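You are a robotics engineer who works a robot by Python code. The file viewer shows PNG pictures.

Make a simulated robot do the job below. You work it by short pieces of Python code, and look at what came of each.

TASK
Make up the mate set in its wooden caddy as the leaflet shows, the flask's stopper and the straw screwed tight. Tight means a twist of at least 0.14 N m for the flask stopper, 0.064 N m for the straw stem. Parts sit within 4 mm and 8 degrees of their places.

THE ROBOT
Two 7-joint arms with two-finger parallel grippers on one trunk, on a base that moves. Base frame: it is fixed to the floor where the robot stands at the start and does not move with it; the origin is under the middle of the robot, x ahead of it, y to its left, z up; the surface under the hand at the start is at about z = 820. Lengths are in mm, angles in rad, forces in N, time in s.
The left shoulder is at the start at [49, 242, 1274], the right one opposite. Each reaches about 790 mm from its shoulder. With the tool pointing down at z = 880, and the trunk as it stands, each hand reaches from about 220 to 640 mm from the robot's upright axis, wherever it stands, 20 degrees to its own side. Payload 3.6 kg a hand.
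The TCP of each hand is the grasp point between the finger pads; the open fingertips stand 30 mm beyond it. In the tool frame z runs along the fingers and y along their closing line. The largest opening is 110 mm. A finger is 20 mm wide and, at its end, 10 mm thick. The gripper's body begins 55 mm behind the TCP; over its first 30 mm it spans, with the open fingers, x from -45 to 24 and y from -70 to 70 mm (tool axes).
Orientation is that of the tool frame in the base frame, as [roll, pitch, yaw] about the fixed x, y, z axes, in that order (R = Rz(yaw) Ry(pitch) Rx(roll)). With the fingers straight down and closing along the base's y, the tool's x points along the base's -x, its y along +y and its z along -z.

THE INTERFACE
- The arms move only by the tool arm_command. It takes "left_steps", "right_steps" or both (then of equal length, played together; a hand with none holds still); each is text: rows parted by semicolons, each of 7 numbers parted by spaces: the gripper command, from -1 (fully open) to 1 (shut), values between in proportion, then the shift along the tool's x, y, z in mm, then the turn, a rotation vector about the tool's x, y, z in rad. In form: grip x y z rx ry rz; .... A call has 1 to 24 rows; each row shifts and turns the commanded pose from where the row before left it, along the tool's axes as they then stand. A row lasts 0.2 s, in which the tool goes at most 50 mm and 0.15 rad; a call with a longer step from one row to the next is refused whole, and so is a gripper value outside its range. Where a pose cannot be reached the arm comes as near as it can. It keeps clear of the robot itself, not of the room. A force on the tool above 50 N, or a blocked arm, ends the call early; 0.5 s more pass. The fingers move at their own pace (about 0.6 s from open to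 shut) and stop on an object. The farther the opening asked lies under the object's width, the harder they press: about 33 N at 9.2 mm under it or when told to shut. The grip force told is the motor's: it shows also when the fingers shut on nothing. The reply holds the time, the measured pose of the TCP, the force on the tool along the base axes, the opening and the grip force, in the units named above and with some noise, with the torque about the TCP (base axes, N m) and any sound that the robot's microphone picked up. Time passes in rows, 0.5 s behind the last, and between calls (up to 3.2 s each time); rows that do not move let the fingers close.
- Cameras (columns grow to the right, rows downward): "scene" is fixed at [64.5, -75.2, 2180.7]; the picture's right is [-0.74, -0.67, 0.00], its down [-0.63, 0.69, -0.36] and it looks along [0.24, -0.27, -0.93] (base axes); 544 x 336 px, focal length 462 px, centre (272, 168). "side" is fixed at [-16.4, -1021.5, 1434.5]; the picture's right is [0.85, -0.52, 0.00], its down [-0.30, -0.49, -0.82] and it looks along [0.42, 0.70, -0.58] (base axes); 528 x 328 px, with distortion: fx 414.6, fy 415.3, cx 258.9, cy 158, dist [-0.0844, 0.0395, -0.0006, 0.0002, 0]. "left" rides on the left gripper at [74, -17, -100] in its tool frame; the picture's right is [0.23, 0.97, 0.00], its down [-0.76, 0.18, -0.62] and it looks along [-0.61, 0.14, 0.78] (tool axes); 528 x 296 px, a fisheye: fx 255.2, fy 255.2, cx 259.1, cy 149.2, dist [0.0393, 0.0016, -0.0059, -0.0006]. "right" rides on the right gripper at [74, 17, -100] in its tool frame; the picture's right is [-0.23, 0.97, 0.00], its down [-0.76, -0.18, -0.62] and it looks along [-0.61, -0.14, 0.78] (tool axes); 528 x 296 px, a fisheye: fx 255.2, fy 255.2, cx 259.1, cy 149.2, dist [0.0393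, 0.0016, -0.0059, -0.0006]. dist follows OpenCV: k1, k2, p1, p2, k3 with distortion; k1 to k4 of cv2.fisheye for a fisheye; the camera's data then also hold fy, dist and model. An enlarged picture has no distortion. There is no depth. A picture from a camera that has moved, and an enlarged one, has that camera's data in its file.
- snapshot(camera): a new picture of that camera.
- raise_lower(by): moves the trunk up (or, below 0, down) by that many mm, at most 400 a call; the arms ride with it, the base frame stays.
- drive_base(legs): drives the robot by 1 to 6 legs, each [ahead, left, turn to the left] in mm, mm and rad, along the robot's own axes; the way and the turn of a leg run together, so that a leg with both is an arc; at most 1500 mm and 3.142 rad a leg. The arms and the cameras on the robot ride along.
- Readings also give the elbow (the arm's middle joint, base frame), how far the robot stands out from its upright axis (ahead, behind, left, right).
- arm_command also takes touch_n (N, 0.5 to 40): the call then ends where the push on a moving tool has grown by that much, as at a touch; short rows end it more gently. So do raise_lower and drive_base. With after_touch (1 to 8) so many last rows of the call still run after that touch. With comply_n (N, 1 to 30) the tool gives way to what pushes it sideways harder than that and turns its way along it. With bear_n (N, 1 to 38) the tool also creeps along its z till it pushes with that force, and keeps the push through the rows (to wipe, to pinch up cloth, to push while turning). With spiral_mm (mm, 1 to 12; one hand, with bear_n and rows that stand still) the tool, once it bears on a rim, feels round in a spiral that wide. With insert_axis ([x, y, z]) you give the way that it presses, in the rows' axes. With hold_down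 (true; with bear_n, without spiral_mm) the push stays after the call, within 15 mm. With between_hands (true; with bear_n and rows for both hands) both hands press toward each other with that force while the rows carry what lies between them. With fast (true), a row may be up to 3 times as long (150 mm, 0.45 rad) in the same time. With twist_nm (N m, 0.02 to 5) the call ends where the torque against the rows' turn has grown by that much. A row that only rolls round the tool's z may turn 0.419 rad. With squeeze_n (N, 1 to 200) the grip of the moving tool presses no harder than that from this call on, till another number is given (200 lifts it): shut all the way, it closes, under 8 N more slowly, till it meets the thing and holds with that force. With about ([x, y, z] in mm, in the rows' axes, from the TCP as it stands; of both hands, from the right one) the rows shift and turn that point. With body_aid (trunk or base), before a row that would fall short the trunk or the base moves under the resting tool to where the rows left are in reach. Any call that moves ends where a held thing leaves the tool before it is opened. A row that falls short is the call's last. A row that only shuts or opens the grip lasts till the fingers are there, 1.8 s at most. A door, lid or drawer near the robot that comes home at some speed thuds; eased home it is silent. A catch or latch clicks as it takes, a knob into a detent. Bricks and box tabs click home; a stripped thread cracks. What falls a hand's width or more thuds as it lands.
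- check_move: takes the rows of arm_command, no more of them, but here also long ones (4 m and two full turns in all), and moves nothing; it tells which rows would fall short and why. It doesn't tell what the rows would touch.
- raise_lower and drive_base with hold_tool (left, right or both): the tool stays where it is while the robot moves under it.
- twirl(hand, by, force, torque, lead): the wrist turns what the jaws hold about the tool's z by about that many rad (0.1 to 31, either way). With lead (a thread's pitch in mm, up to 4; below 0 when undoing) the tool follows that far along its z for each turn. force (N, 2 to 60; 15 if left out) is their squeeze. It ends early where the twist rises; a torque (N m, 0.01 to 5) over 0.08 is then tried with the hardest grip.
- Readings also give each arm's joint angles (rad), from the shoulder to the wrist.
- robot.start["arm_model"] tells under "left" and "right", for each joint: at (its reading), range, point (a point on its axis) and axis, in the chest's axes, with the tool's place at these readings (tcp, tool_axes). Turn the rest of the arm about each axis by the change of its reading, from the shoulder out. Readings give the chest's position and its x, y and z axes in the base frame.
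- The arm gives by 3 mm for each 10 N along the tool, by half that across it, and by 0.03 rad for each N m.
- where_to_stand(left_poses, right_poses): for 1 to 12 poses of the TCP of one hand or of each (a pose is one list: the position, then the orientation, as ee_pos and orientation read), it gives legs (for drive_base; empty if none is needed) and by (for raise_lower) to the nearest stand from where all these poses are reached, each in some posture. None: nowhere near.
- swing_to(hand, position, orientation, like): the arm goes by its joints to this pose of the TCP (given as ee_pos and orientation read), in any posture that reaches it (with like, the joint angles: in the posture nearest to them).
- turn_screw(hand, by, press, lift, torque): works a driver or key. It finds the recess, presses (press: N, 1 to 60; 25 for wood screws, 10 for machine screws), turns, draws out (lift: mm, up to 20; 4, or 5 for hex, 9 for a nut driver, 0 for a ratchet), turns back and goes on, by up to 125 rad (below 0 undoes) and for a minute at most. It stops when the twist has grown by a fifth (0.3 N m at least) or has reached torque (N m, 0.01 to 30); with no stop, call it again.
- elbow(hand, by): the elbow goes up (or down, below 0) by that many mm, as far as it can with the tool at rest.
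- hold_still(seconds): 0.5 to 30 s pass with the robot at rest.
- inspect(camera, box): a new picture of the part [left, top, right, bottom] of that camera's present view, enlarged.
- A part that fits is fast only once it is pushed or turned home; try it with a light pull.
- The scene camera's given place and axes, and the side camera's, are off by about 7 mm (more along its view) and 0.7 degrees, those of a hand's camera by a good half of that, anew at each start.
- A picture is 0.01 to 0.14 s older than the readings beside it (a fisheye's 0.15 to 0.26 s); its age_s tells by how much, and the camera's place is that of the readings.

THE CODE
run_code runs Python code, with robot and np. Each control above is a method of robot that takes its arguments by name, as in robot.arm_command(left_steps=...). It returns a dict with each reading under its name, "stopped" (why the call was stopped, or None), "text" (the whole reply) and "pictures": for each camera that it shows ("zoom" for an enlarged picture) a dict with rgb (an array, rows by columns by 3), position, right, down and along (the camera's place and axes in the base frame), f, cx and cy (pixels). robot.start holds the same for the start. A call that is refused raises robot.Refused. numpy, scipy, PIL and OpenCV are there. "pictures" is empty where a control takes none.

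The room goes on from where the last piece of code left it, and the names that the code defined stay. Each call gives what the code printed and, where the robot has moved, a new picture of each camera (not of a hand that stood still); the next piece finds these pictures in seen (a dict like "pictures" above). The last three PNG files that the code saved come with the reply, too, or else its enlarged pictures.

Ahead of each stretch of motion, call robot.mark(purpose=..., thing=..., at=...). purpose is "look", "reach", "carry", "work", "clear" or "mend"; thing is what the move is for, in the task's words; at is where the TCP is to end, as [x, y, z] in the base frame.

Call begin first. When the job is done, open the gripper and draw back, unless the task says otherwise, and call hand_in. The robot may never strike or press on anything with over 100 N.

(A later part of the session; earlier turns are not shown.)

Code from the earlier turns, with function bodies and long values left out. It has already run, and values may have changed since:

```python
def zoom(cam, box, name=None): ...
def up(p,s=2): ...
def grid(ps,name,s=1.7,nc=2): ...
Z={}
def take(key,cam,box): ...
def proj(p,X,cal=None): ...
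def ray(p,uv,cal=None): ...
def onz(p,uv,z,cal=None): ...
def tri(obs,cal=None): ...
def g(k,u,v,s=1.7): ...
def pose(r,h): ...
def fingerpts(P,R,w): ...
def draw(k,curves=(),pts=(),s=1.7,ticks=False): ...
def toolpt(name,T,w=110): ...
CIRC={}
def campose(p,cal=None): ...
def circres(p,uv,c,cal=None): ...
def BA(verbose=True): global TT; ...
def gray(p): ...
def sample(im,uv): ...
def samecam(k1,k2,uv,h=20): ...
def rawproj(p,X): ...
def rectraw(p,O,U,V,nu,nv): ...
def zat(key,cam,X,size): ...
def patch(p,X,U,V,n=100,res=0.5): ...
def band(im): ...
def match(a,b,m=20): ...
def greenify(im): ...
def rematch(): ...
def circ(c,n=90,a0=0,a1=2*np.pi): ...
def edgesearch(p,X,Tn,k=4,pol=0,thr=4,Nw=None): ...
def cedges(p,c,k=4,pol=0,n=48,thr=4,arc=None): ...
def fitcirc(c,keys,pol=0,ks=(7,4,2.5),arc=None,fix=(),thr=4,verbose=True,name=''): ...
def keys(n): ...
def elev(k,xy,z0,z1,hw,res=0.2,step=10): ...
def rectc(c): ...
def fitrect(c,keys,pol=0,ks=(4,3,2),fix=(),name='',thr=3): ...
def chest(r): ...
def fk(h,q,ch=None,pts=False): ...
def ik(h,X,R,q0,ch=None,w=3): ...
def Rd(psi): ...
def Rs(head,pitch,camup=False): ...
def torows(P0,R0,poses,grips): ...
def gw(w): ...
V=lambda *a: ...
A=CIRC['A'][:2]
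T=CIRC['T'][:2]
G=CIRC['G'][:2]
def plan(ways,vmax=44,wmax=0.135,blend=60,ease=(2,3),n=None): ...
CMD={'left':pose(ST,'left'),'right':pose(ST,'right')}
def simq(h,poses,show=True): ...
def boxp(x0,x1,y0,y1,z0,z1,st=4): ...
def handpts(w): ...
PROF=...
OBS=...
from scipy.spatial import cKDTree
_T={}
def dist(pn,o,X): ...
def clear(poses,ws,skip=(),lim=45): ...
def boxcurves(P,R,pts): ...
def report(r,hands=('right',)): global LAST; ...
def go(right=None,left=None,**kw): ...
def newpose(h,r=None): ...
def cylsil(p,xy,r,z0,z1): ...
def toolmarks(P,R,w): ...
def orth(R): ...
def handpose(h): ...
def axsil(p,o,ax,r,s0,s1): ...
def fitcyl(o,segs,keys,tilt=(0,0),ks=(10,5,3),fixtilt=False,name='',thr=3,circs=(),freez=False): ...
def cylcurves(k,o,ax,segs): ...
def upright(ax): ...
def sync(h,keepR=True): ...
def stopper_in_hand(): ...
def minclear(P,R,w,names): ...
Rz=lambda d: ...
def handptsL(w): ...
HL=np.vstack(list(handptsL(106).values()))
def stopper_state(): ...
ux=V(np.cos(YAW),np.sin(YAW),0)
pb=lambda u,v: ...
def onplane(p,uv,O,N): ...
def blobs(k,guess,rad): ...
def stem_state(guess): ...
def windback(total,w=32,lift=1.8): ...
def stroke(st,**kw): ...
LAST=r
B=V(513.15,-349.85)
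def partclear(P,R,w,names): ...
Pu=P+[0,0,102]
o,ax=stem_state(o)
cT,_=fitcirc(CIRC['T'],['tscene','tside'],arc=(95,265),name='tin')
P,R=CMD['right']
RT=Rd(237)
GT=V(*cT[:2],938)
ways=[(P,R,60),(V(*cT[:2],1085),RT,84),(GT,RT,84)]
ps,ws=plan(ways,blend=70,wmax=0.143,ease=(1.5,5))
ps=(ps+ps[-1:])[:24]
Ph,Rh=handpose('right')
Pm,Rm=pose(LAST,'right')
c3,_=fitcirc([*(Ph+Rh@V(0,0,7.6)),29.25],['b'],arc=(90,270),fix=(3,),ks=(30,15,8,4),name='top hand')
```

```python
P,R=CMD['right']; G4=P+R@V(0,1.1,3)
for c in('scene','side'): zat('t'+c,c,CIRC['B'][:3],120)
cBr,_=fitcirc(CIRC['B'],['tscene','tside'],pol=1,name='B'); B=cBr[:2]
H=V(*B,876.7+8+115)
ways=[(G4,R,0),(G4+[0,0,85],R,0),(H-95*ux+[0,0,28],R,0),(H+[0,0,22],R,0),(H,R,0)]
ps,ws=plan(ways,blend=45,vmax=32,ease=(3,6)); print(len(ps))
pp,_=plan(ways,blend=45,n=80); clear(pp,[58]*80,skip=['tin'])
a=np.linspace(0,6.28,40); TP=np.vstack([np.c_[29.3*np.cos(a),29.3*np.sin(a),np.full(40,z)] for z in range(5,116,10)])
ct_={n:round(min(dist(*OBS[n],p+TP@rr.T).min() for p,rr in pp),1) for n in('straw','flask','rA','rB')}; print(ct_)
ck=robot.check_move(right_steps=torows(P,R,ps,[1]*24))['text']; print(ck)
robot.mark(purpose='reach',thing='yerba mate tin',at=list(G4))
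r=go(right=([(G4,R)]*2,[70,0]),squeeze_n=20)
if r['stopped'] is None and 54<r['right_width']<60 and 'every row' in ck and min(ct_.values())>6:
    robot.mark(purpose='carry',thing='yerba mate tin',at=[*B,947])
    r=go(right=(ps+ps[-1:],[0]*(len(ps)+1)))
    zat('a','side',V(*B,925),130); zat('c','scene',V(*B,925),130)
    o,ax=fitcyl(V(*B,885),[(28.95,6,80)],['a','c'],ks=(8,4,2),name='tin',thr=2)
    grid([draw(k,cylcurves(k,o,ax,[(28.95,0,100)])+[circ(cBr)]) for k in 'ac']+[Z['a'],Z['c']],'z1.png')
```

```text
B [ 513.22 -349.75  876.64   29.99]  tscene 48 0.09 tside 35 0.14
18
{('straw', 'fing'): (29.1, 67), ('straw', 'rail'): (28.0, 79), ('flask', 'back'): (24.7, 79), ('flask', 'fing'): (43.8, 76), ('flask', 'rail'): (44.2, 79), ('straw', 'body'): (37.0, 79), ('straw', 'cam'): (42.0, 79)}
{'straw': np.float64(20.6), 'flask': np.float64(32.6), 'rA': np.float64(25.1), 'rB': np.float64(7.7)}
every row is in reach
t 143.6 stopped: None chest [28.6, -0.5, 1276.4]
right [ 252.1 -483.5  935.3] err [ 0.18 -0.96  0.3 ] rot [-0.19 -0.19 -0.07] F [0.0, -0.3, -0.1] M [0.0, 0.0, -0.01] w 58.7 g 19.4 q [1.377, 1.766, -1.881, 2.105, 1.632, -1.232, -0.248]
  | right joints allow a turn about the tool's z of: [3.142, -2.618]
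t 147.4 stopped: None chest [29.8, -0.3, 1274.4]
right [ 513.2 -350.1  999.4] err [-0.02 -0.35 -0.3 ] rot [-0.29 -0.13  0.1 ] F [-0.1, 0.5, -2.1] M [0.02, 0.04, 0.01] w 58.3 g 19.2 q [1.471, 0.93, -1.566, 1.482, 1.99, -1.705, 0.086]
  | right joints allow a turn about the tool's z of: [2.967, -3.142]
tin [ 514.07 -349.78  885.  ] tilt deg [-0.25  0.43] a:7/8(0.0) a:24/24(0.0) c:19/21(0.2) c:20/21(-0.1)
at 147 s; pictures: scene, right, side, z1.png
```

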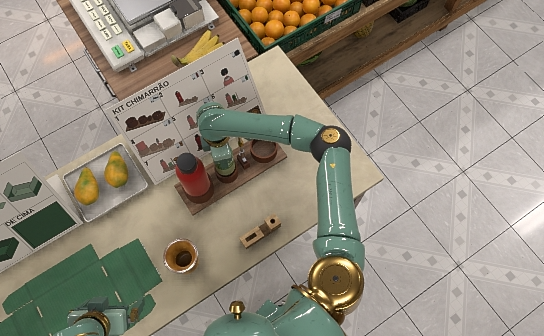

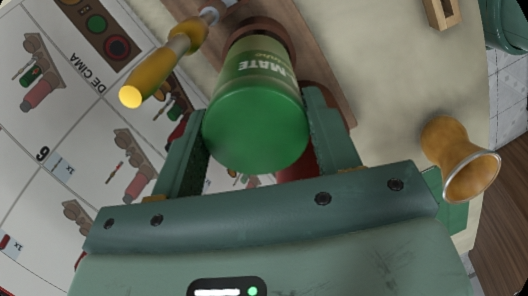

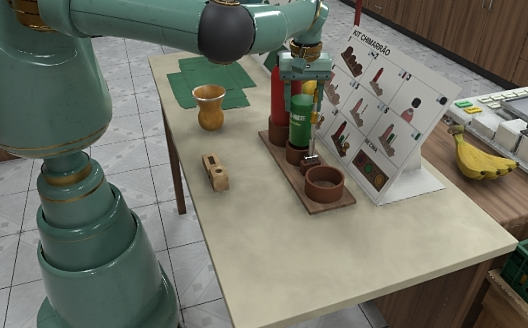

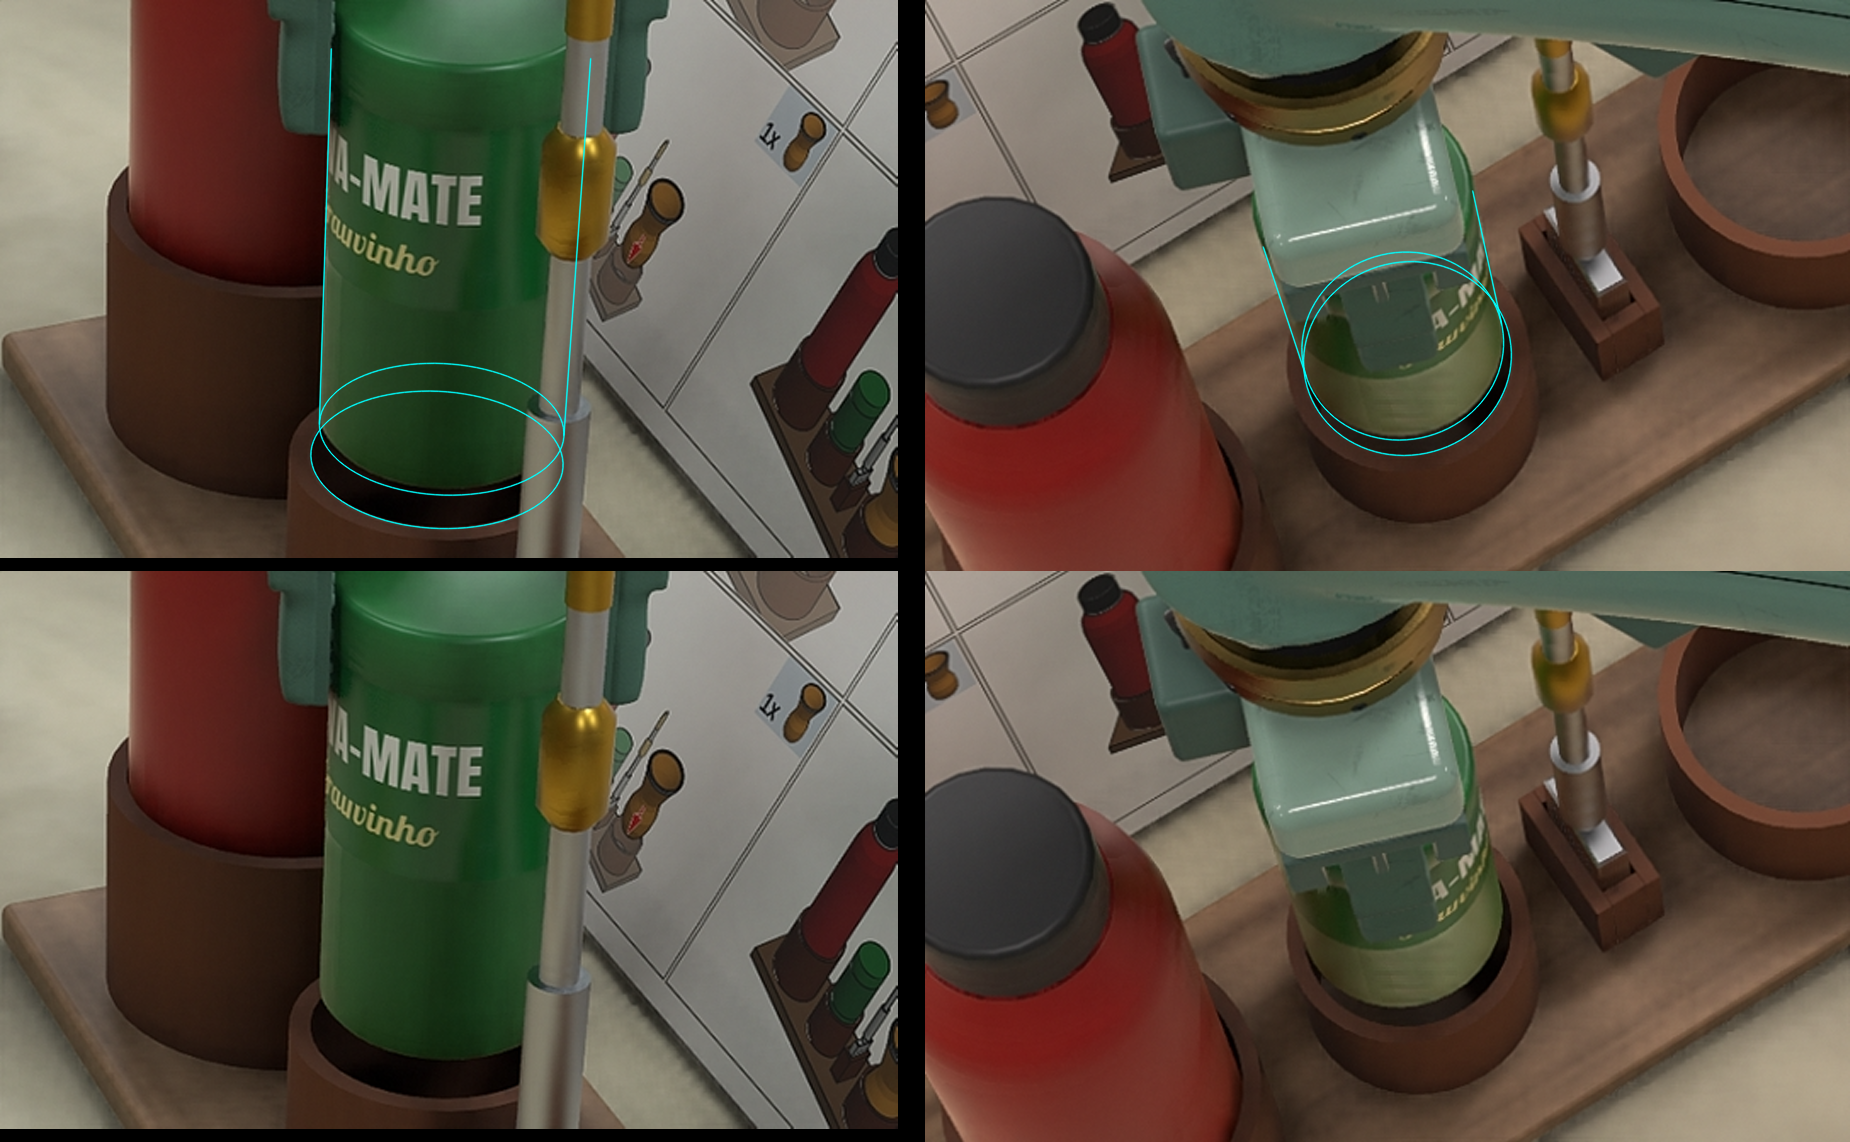

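```python
cb,_=fitcirc([*o[:2],887,28.9],['a','c'],ks=(4,3,2),arc=(-80,80),fix=(3,),name='tin bottom',thr=2)
o2=V(*((o[:2]+cb[:2])/2),884)
P,R=CMD['right']; Rc=upright(ax*[0.8,0.8,1]); P1=V(*B,884)+Rc@(P-o2); R1=Rc@R; zr0=LAST['right_ee_pos'][2]; print(P1-P)
dz=[1,4,8,13,20,30,40,46,50,53,55,57]
robot.mark(purpose='carry',thing='yerba mate tin',at=list(P1-[0,0,52]))
r=go(right=([(P1-[0,0,d],R1) for d in dz],[0]*len(dz)),touch_n=4)
print('sank',zr0-r['right_ee_pos'][2])
zat('a','side',V(*B,940),200); zat('c','scene',V(*B,990),170); grid([Z['a'],Z['c']],'z1.png')
```

```text
tin bottom [ 514.51 -350.02  886.72   28.9 ]  a 16 0.53 c 21 0.13
[-0.68 -0.54  0.  ]
t 150.9 stopped: stopped in row 12 (right hand): the force on the tool changed by as much as was asked; the commanded pose now lies on the row's line, as far along as the tool got chest [29.6, -0.2, 1274.4]
right [ 513.8 -350.   946.7] err [1.26 0.29 4.  ] rot [-0.2   0.02 -0.07] F [-0.4, 0.4, -1.3] M [-0.01, 0.0, 0.01] w 58.3 g 19.1 q [1.36, 0.892, -1.56, 1.403, 1.897, -1.587, 0.003]
  | right joints allow a turn about the tool's z of: [3.316, -2.967]
  | stopped in row 12 (right hand): the force on the tool changed by as much as was asked; the commanded pose now lies on the row's line, as far along as the tool got
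sank 52.69999999999993
at 151 s; pictures: scene, right, side, z1.png
```

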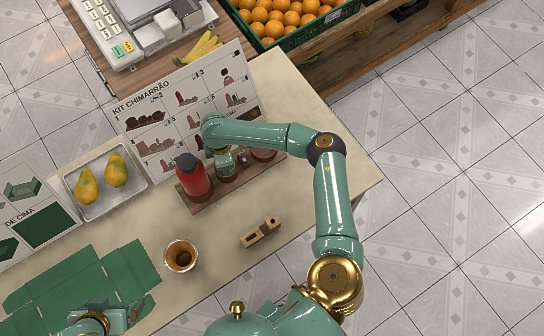

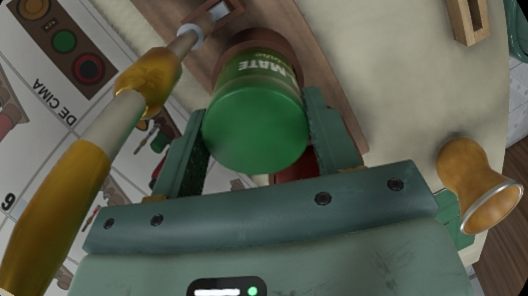

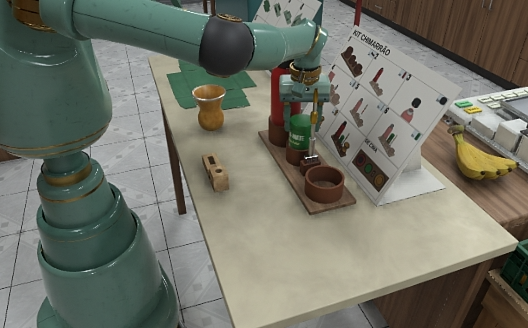

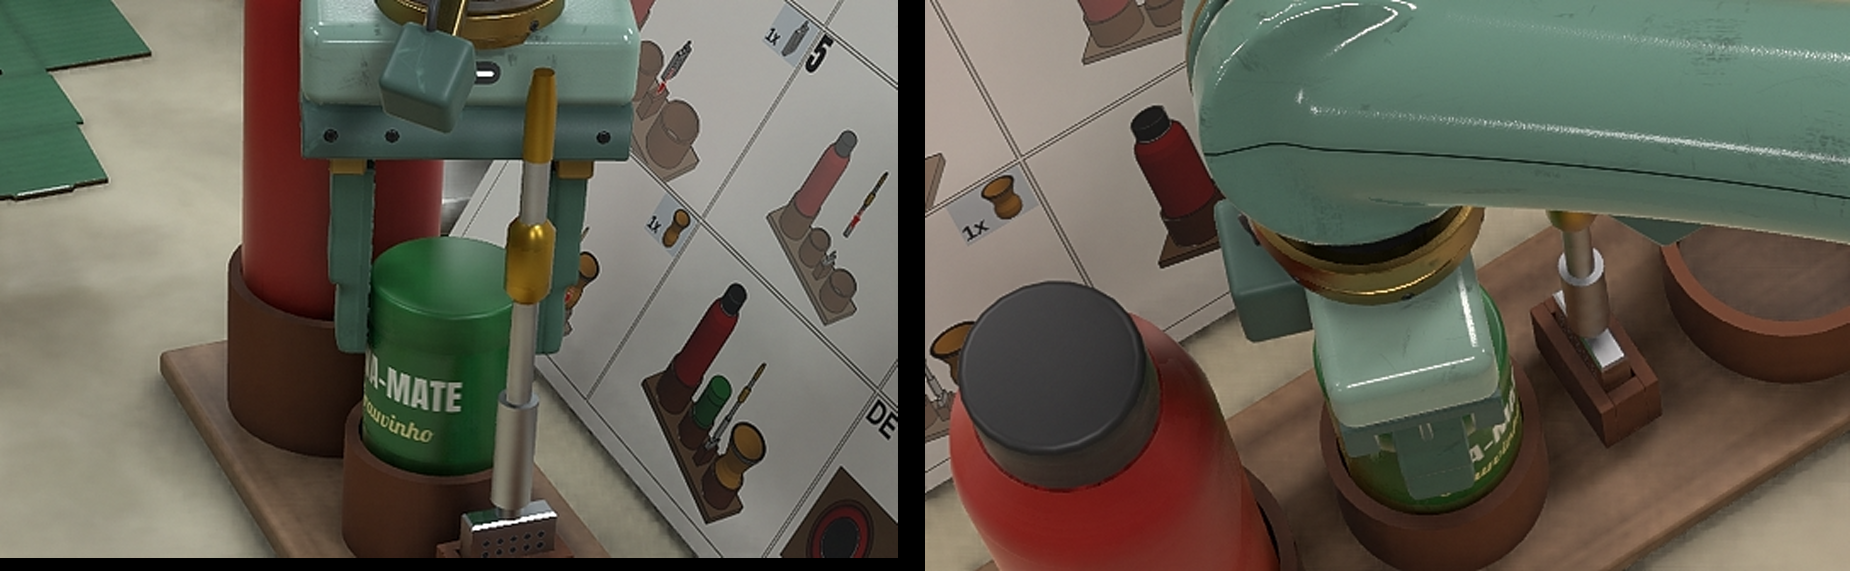

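```python
sync('right',False); P,R=CMD['right']; OBS['tin']=('tin',V(*B,832))
Pu=P+[0,0,85]-110*ux
ways=[(P,R,74),(P+[0,0,75],R,74),(Pu,R,74)]
ps,ws=plan(ways,blend=28,vmax=32,ease=(2,1)); clear(*plan(ways,blend=28,n=50))
robot.mark(purpose='clear',thing='yerba mate tin',at=list(Pu))
r=go(right=([(P,R)]+ps,[74]+ws))
for c in('scene','side'): zat('t'+c,c,V(*G,920),130)
cG,_=fitcirc(CIRC['G'],['tscene','tside'],ks=(4,3,2),name='gourd')
P,R=CMD['right']; RG=Rd(257); GG=V(*cG[:2],945)
ways=[(P,R,74),(V(*A,1040)-150*ux,Rd(248),110),(V(*cG[:2],1045),RG,110),(GG,RG,110)]
ps,ws=plan(ways,blend=45,vmax=40,ease=(1.5,6)); print(len(ps)); pp,ww=plan(ways,blend=45,n=80); clear(pp,[110]*80)
print(robot.check_move(right_steps=torows(P,R,ps,[-1]*24))['text'])
PL,RLc=pose(LAST,'left'); tr=cKDTree(PL+HL@RLc.T); print('to left hand',min(tr.query(p+np.vstack(list(handpts(110).values()))@rr.T)[0].min() for p,rr in ps))
grid([draw(k,[circ(cG)]) for k in('tscene','tside')],'z1.png')
```

```text
{('flask', 'fing'): (43.7, 12), ('tin', 'fing'): (7.1, 0), ('rB', 'fing'): (41.2, 0), ('straw', 'fing'): (26.2, 31), ('flask', 'rail'): (31.7, 2), ('straw', 'rail'): (25.2, 0), ('flask', 'body'): (33.5, 0), ('straw', 'body'): (27.7, 7), ('flask', 'back'): (13.0, 0), ('straw', 'cam'): (17.6, 0), ('flask', 'wrist'): (33.1, 0), ('straw', 'wrist'): (34.8, 0)}
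t 153.2 stopped: None chest [29.6, -0.2, 1274.4]
right [ 405.6 -325.6 1031. ] err [-1.09 -0.64 -0.7 ] rot [-0.02 -0.34 -0.06] F [-0.2, 1.0, 0.7] M [0.02, 0.0, 0.01] w 74.5 g 0.0 q [1.513, 1.183, -1.574, 2.018, 2.019, -1.777, 0.398]
  | right joints allow a turn about the tool's z of: [2.618, -3.491]
gourd [403.39 -75.58 931.17  46.6 ]  tscene 24 0.54 tside 33 0.79
13
{('flask', 'fing'): (38.3, 19), ('gourd', 'fing'): (7.2, 79)}
every row is in reach
to left hand 81.19683696435064
at 153 s; pictures: scene, right, side, z1.png
```

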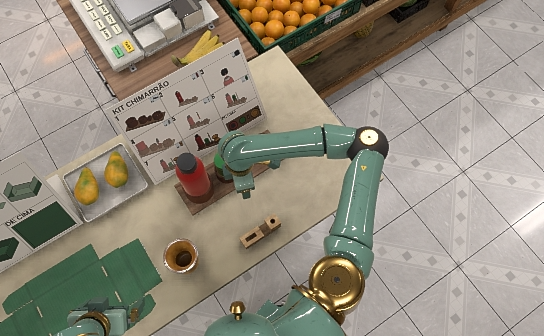

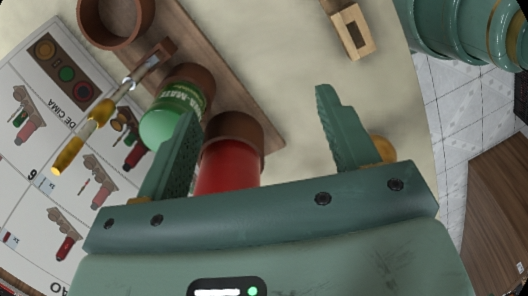

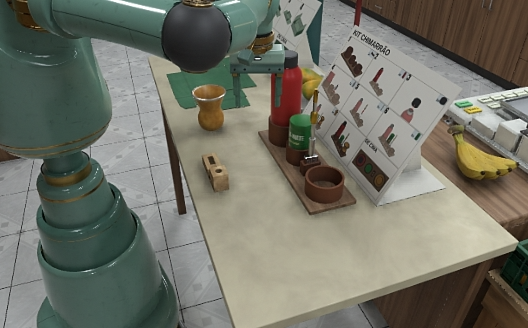

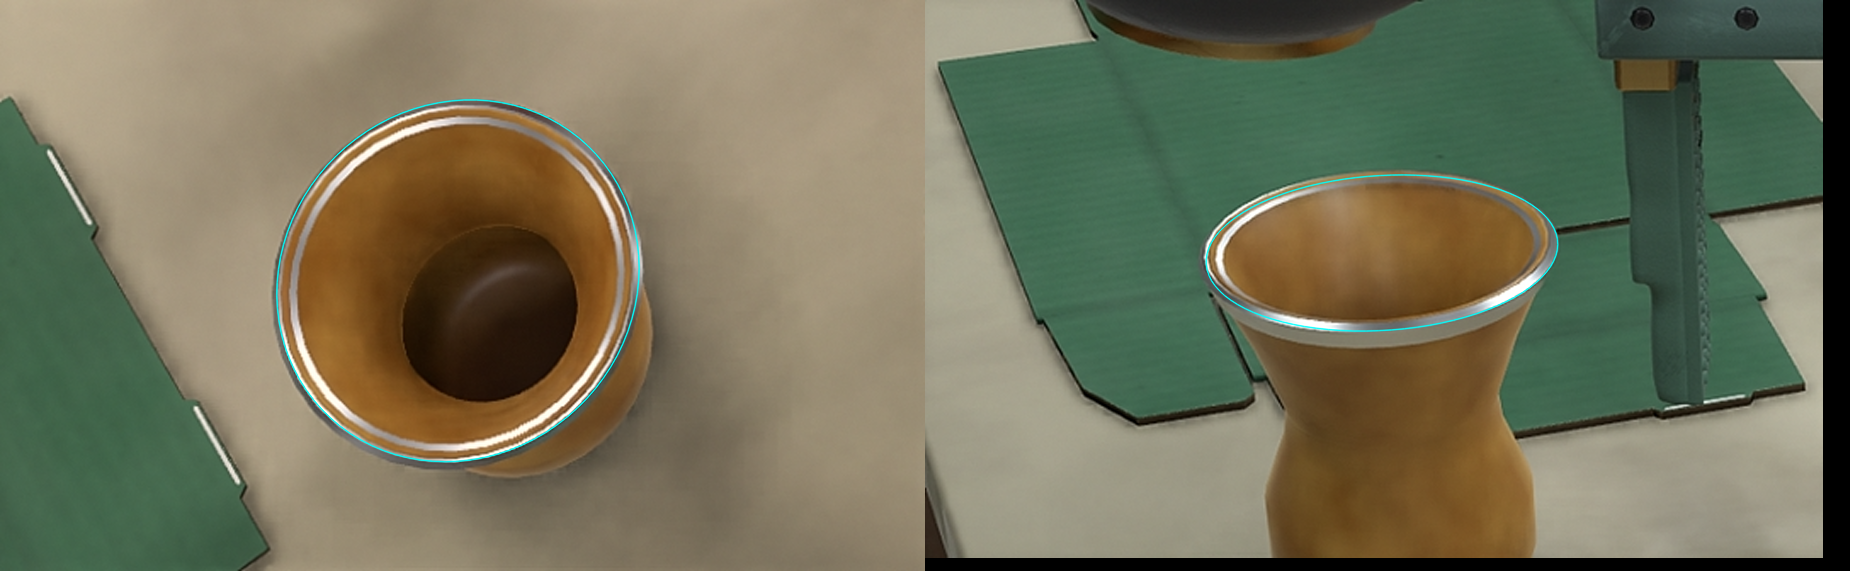

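```python
cGi,_=fitcirc([402.5,-75.4,932,41],['tscene','tside'],pol=1,ks=(4,3,2),name='gourd inner rim')
fitcyl(V(402.5,-75.4,850),[(36.9,-6,8)],['tside'],fixtilt=True,ks=(4,2),name='belly',circs=[(cGi[3],cGi[2]-850,['tscene'],None,1)])
G=cGi[:2]; GG=V(*G,945)
ways=[(P,R,74),(V(*A,1040)-150*ux,Rd(248),110),(V(*G,1045),RG,110),(GG,RG,110)]
ps,ws=plan(ways,blend=45,vmax=40,ease=(1.5,7))
if np.linalg.norm(G-[402.5,-75.4])<1.5:
    robot.mark(purpose='reach',thing='gourd',at=list(GG))
    r=go(right=(ps+ps[-1:],[110]*(len(ps)+1)))
    newpose('right'); Ph,Rh=handpose('right'); Pm,Rm=pose(LAST,'right')
    zat('b','right',Ph+Rh@V(0,0,15),115); zat('a','side',V(*G,920),130)
    c3,_=fitcirc([*(Ph+Rh@(Rm.T@(cGi[:3]-Pm))),cGi[3]],['b'],pol=1,fix=(3,),ks=(10,6,4),name='rim hand'); print(Rh.T@(c3[:3]-Ph),'by reading',Rm.T@(cGi[:3]-Pm))
    grid([draw('a',[circ(cGi)],toolmarks(Pm,Rm,110)),draw('b',[circ(c3)],toolmarks(Ph,Rh,110))],'z1.png')
```

```text
gourd inner rim [402.74 -74.82 931.22  41.23]  tscene 48 0.14 tside 38 0.39
belly [402.76 -74.82 850.  ] tilt deg [0. 0.] tside:6/6(0.4) tside:6/6(-0.4) tscene:48/48(-0.0)
t 156.1 stopped: None chest [29.1, 0.2, 1274.1]
right [401.3 -76.  945.1] err [-1.44 -1.18  0.1 ] rot [-0.12 -0.01  0.21] F [0.4, 0.4, -0.5] M [-0.05, -0.02, 0.03] w 109.8 g 0.0 q [1.374, 0.449, -1.689, 1.827, 1.78, -1.691, 0.585]
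  | right joints allow a turn about the tool's z of: [2.443, -3.665]
rim hand [402.11 -73.15 929.23  41.23]  b 41 0.21
[-1.63 -0.6  15.15] by reading [-1.5  -1.14 13.88]
at 156 s; pictures: scene, right, side, z1.png
```

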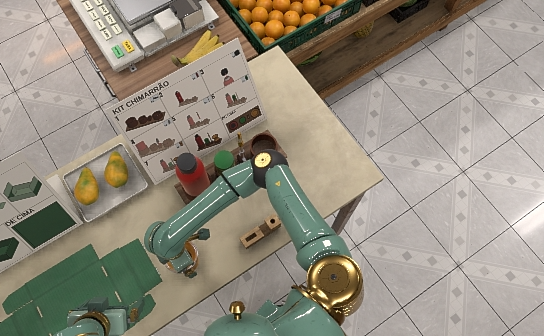

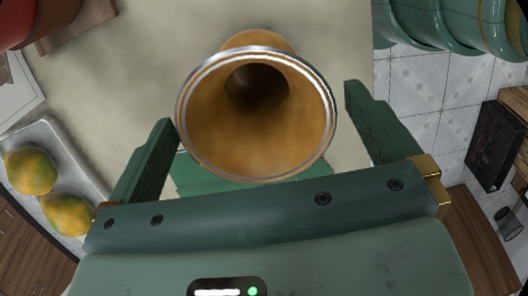

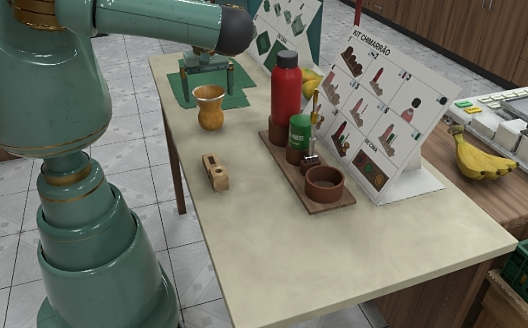

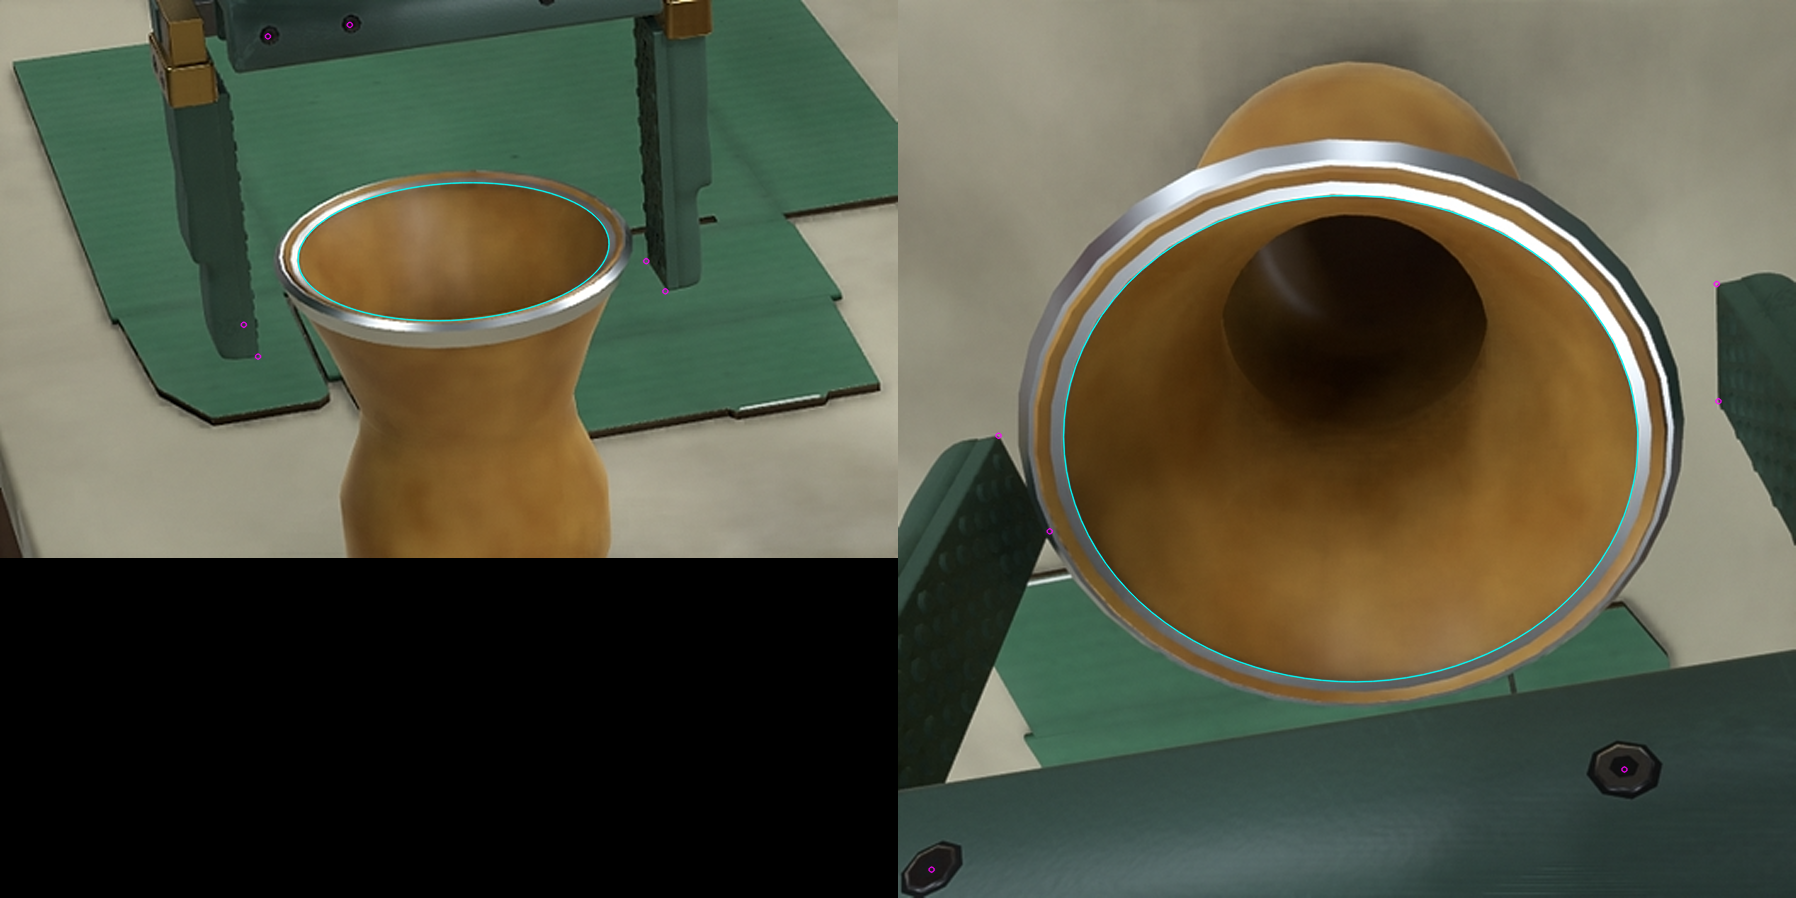

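```python
P,R=CMD['right']; G5=P+R@V(-1.6,-0.7,4)
robot.mark(purpose='reach',thing='gourd',at=list(G5))
r=go(right=([(G5,R)]*2,[104,0]))
newpose('right'); Ph,Rh=handpose('right'); zat('b','right',Ph+Rh@V(0,0,15),115)
c3,_=fitcirc([*(Ph+Rh@V(0,0,11.1)),cGi[3]],['b'],pol=1,fix=(3,),ks=(10,6,4),name='rim hand'); print(Rh.T@(c3[:3]-Ph))
for c in('scene','side'): zat('t'+c,c,CIRC['C'][:3],120)
cC,_=fitcirc(CIRC['C'],['tscene','tside'],pol=1,fix=(2,),name='C'); C=cC[:2]
hz=LAST['right_ee_pos'][2]-820; H=V(*C,873.7+6+hz)
ways=[(G5,R,0),(G5+[0,0,80],R,0),(V(*A,H[2]+25)-140*ux,R,0),(H-135*ux+[0,0,25],R,0),(H+[0,0,20],R,0),(H,R,0)]
ps,ws=plan(ways,blend=70,vmax=36,ease=(3,6)); print(len(ps))
pp,_=plan(ways,blend=70,n=90); clear(pp,[95]*90,skip=['gourd'])
GP=np.vstack([np.c_[np.interp(z,*PROF['gourd'])*np.cos(a),np.interp(z,*PROF['gourd'])*np.sin(a),np.full(40,hz-z)] for z in range(0,114,8)])
ct_={n:round(float(min(dist(*OBS[n],p+GP@rr.T).min() for p,rr in pp)),1) for n in('straw','flask','tin','rA','rB','rC')}; print(ct_)
print(robot.check_move(right_steps=torows(P,R,ps[:24],[1]*24))['text'])
```

```text
t 157.2 stopped: None chest [29.0, 0.3, 1274.2]
right [402.5 -73.9 942. ] err [-1.29 -0.48  1.  ] rot [ 0.33 -0.11  0.15] F [-0.7, 0.3, 1.2] M [0.01, 0.03, 0.03] w 91.8 g 18.3 q [1.365, 0.445, -1.688, 1.819, 1.765, -1.681, 0.576]
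  | right joints allow a turn about the tool's z of: [2.443, -3.665]
rim hand [403.79 -72.35 929.37  41.23]  b 43 0.24
[-0.45 -0.   10.2 ]
C [ 481.97 -482.89  873.81   37.96]  tscene 33 0.24 tside 48 0.17
22
{('flask', 'fing'): (40.8, 35), ('straw', 'back'): (34.2, 89)}
{'straw': 22.1, 'flask': 57.2, 'tin': 70.6, 'rA': 68.9, 'rB': 69.4, 'rC': 5.7}
every row is in reach
at 157 s; pictures: scene, right, side, 400_zoom.png, 401_zoom.png, 402_zoom.png
```

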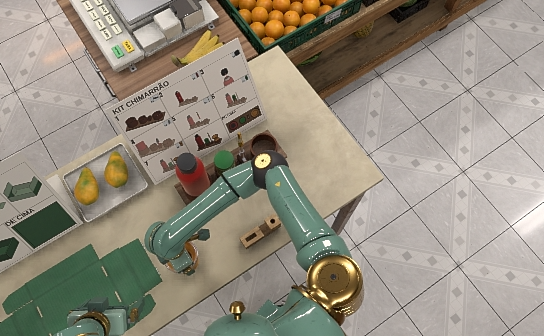

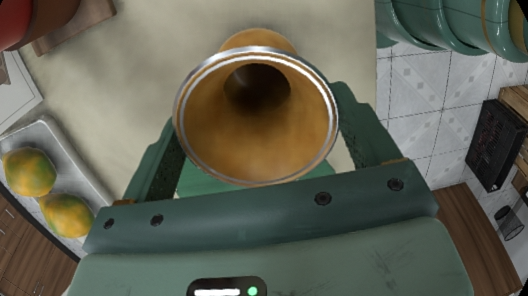

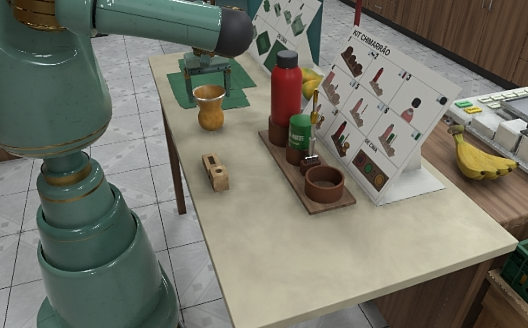

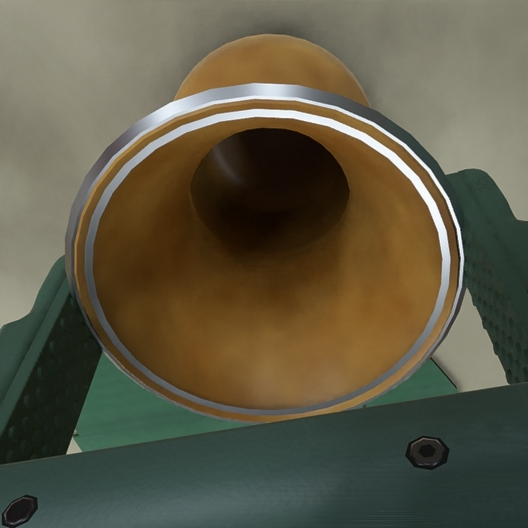

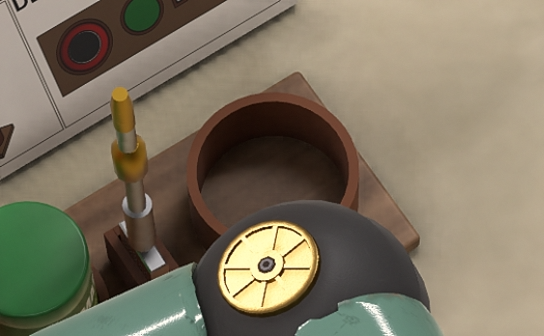

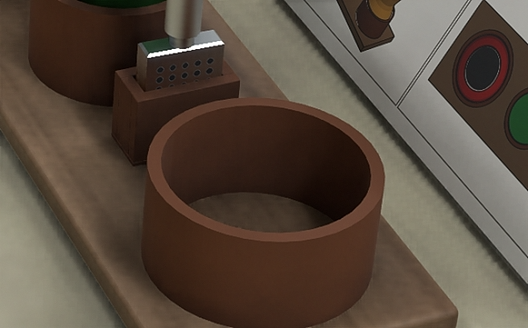

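```python
robot.mark(purpose='carry',thing='gourd',at=[*C,832+hz])
r=go(right=(ps+ps[-1:],[0]*(len(ps)+1)))
zb=r['right_ee_pos'][2]-hz
zat('a','side',V(*C,935),170); zat('c','scene',V(*C,935),150)
cR,_=fitcirc([*C,zb+111.2,cGi[3]],['a','c'],pol=1,ks=(5,3,2),fix=(3,),name='rim')
o,ax=fitcyl(V(*C,zb+30),[(36.9,-6,8)],['a','c'],fixtilt=True,ks=(8,4,2),name='belly')
newpose('right'); Ph,Rh=handpose('right'); zat('b','right',Ph+Rh@V(0,0,15),115)
grid([draw(k,[circ(cR),circ(cC)]+cylcurves(k,o,ax,[(36.9,-6,8)])) for k in 'ac']+[Z['b']['rgb']],'z1.png')
```

```text
t 162.1 stopped: None chest [30.2, 0.5, 1273.4]
right [ 481.2 -483.4 1001.2] err [-0.77 -0.51 -0.5 ] rot [ 0.31 -0.17  0.15] F [-0.2, 0.1, -1.3] M [-0.01, -0.04, 0.01] w 91.8 g 17.9 q [1.422, 1.161, -1.506, 1.374, 2.023, -1.682, -0.623]
  | right joints allow a turn about the tool's z of: [3.665, -2.443]
rim [ 481.64 -483.47  991.14   41.23]  a 39 0.68 c 19 0.49
belly [ 481.98 -482.4   909.2 ] tilt deg [0. 0.] a:5/6(-0.0) a:6/6(-0.0) c:6/6(0.0)
at 162 s; pictures: scene, right, side, z1.png
```

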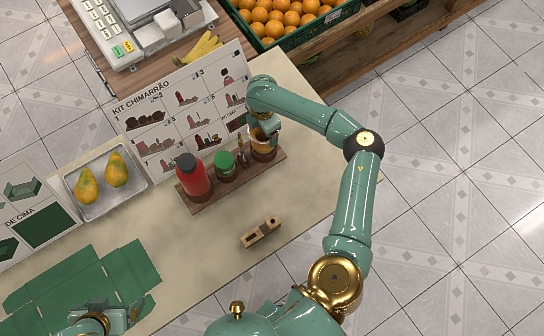

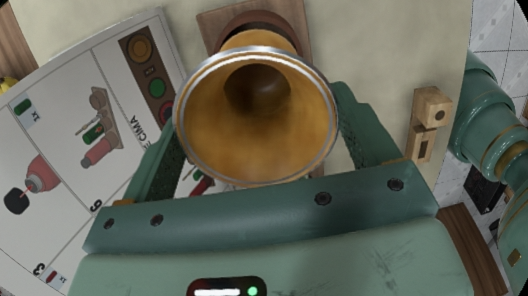

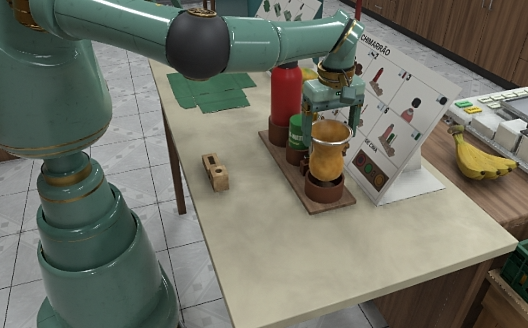

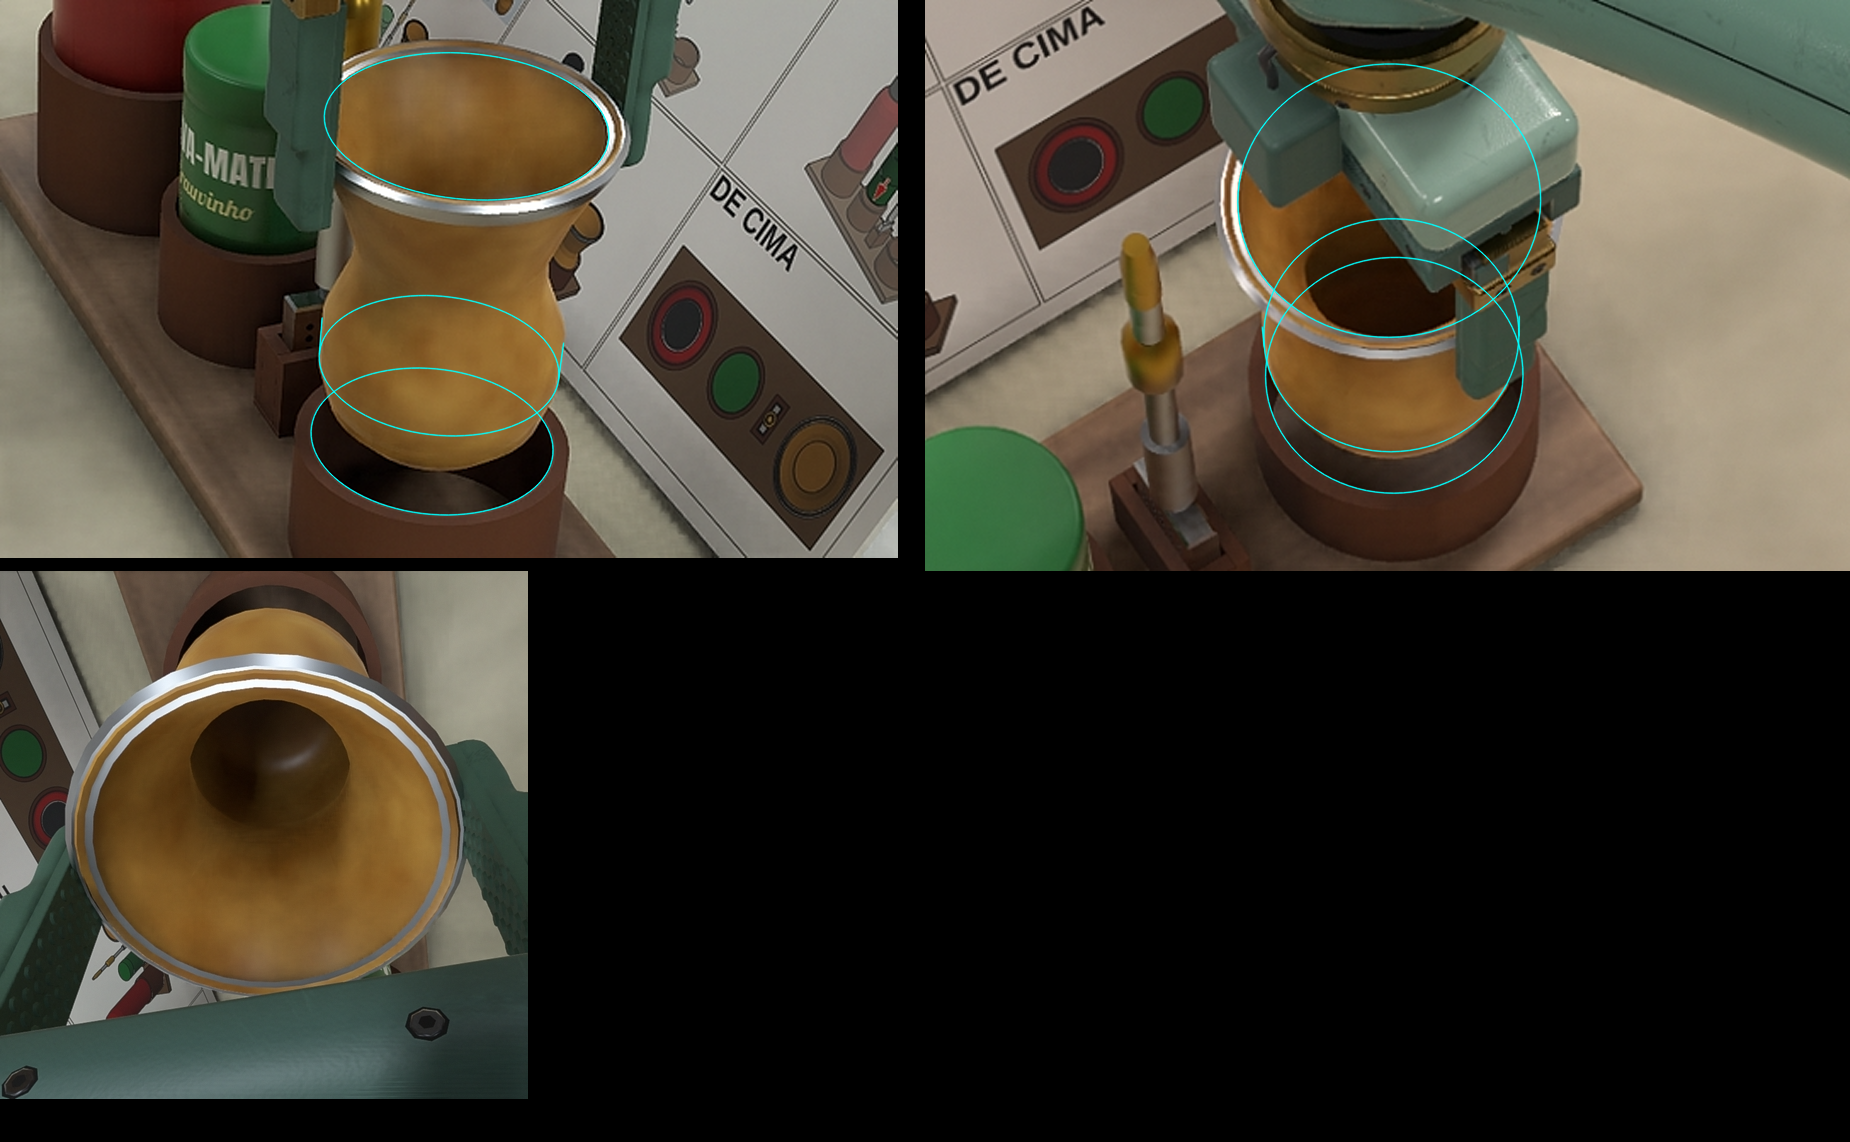

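```python
P,R=CMD['right']; P1=P+[-0.4,-0.4,0]; zr0=LAST['right_ee_pos'][2]
clear([(P1-[0,0,50],R)],[110],skip=['gourd'])
dz=[2,7,15,25,35,41,45,48,50,52,53]
robot.mark(purpose='carry',thing='gourd',at=list(P1-[0,0,47]))
r=go(right=([(P1-[0,0,d],R) for d in dz],[0]*len(dz)),touch_n=3.5)
print('sank',zr0-r['right_ee_pos'][2])
zat('a','side',V(*C,900),170); zat('c','scene',V(*C,900),150)
cR,_=fitcirc([*C,943.2,cGi[3]],['a','c'],pol=1,ks=(5,3,2),fix=(3,),name='rim')
grid([Z['a'],Z['c']],'z1.png')
```

```text
{('straw', 'back'): (26.9, 0)}
t 165.2 stopped: stopped in row 10 (right hand): the force on the tool changed by as much as was asked; the commanded pose now lies on the row's line, as far along as the tool got chest [30.1, 0.6, 1273.4]
right [ 481.4 -484.6  953.1] err [-0.17 -1.31  4.4 ] rot [ 0.31 -0.17  0.15] F [0.5, 0.5, -1.9] M [0.0, 0.01, 0.02] w 91.8 g 17.9 q [1.318, 1.124, -1.506, 1.314, 1.95, -1.55, -0.696]
  | right joints allow a turn about the tool's z of: [3.665, -2.269]
  | stopped in row 10 (right hand): the force on the tool changed by as much as was asked; the commanded pose now lies on the row's line, as far along as the tool got
sank 48.10000000000002
rim [ 481.14 -484.35  943.58   41.23]  a 40 0.39 c 18 0.72
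at 165 s; pictures: scene, right, side, z1.png
```

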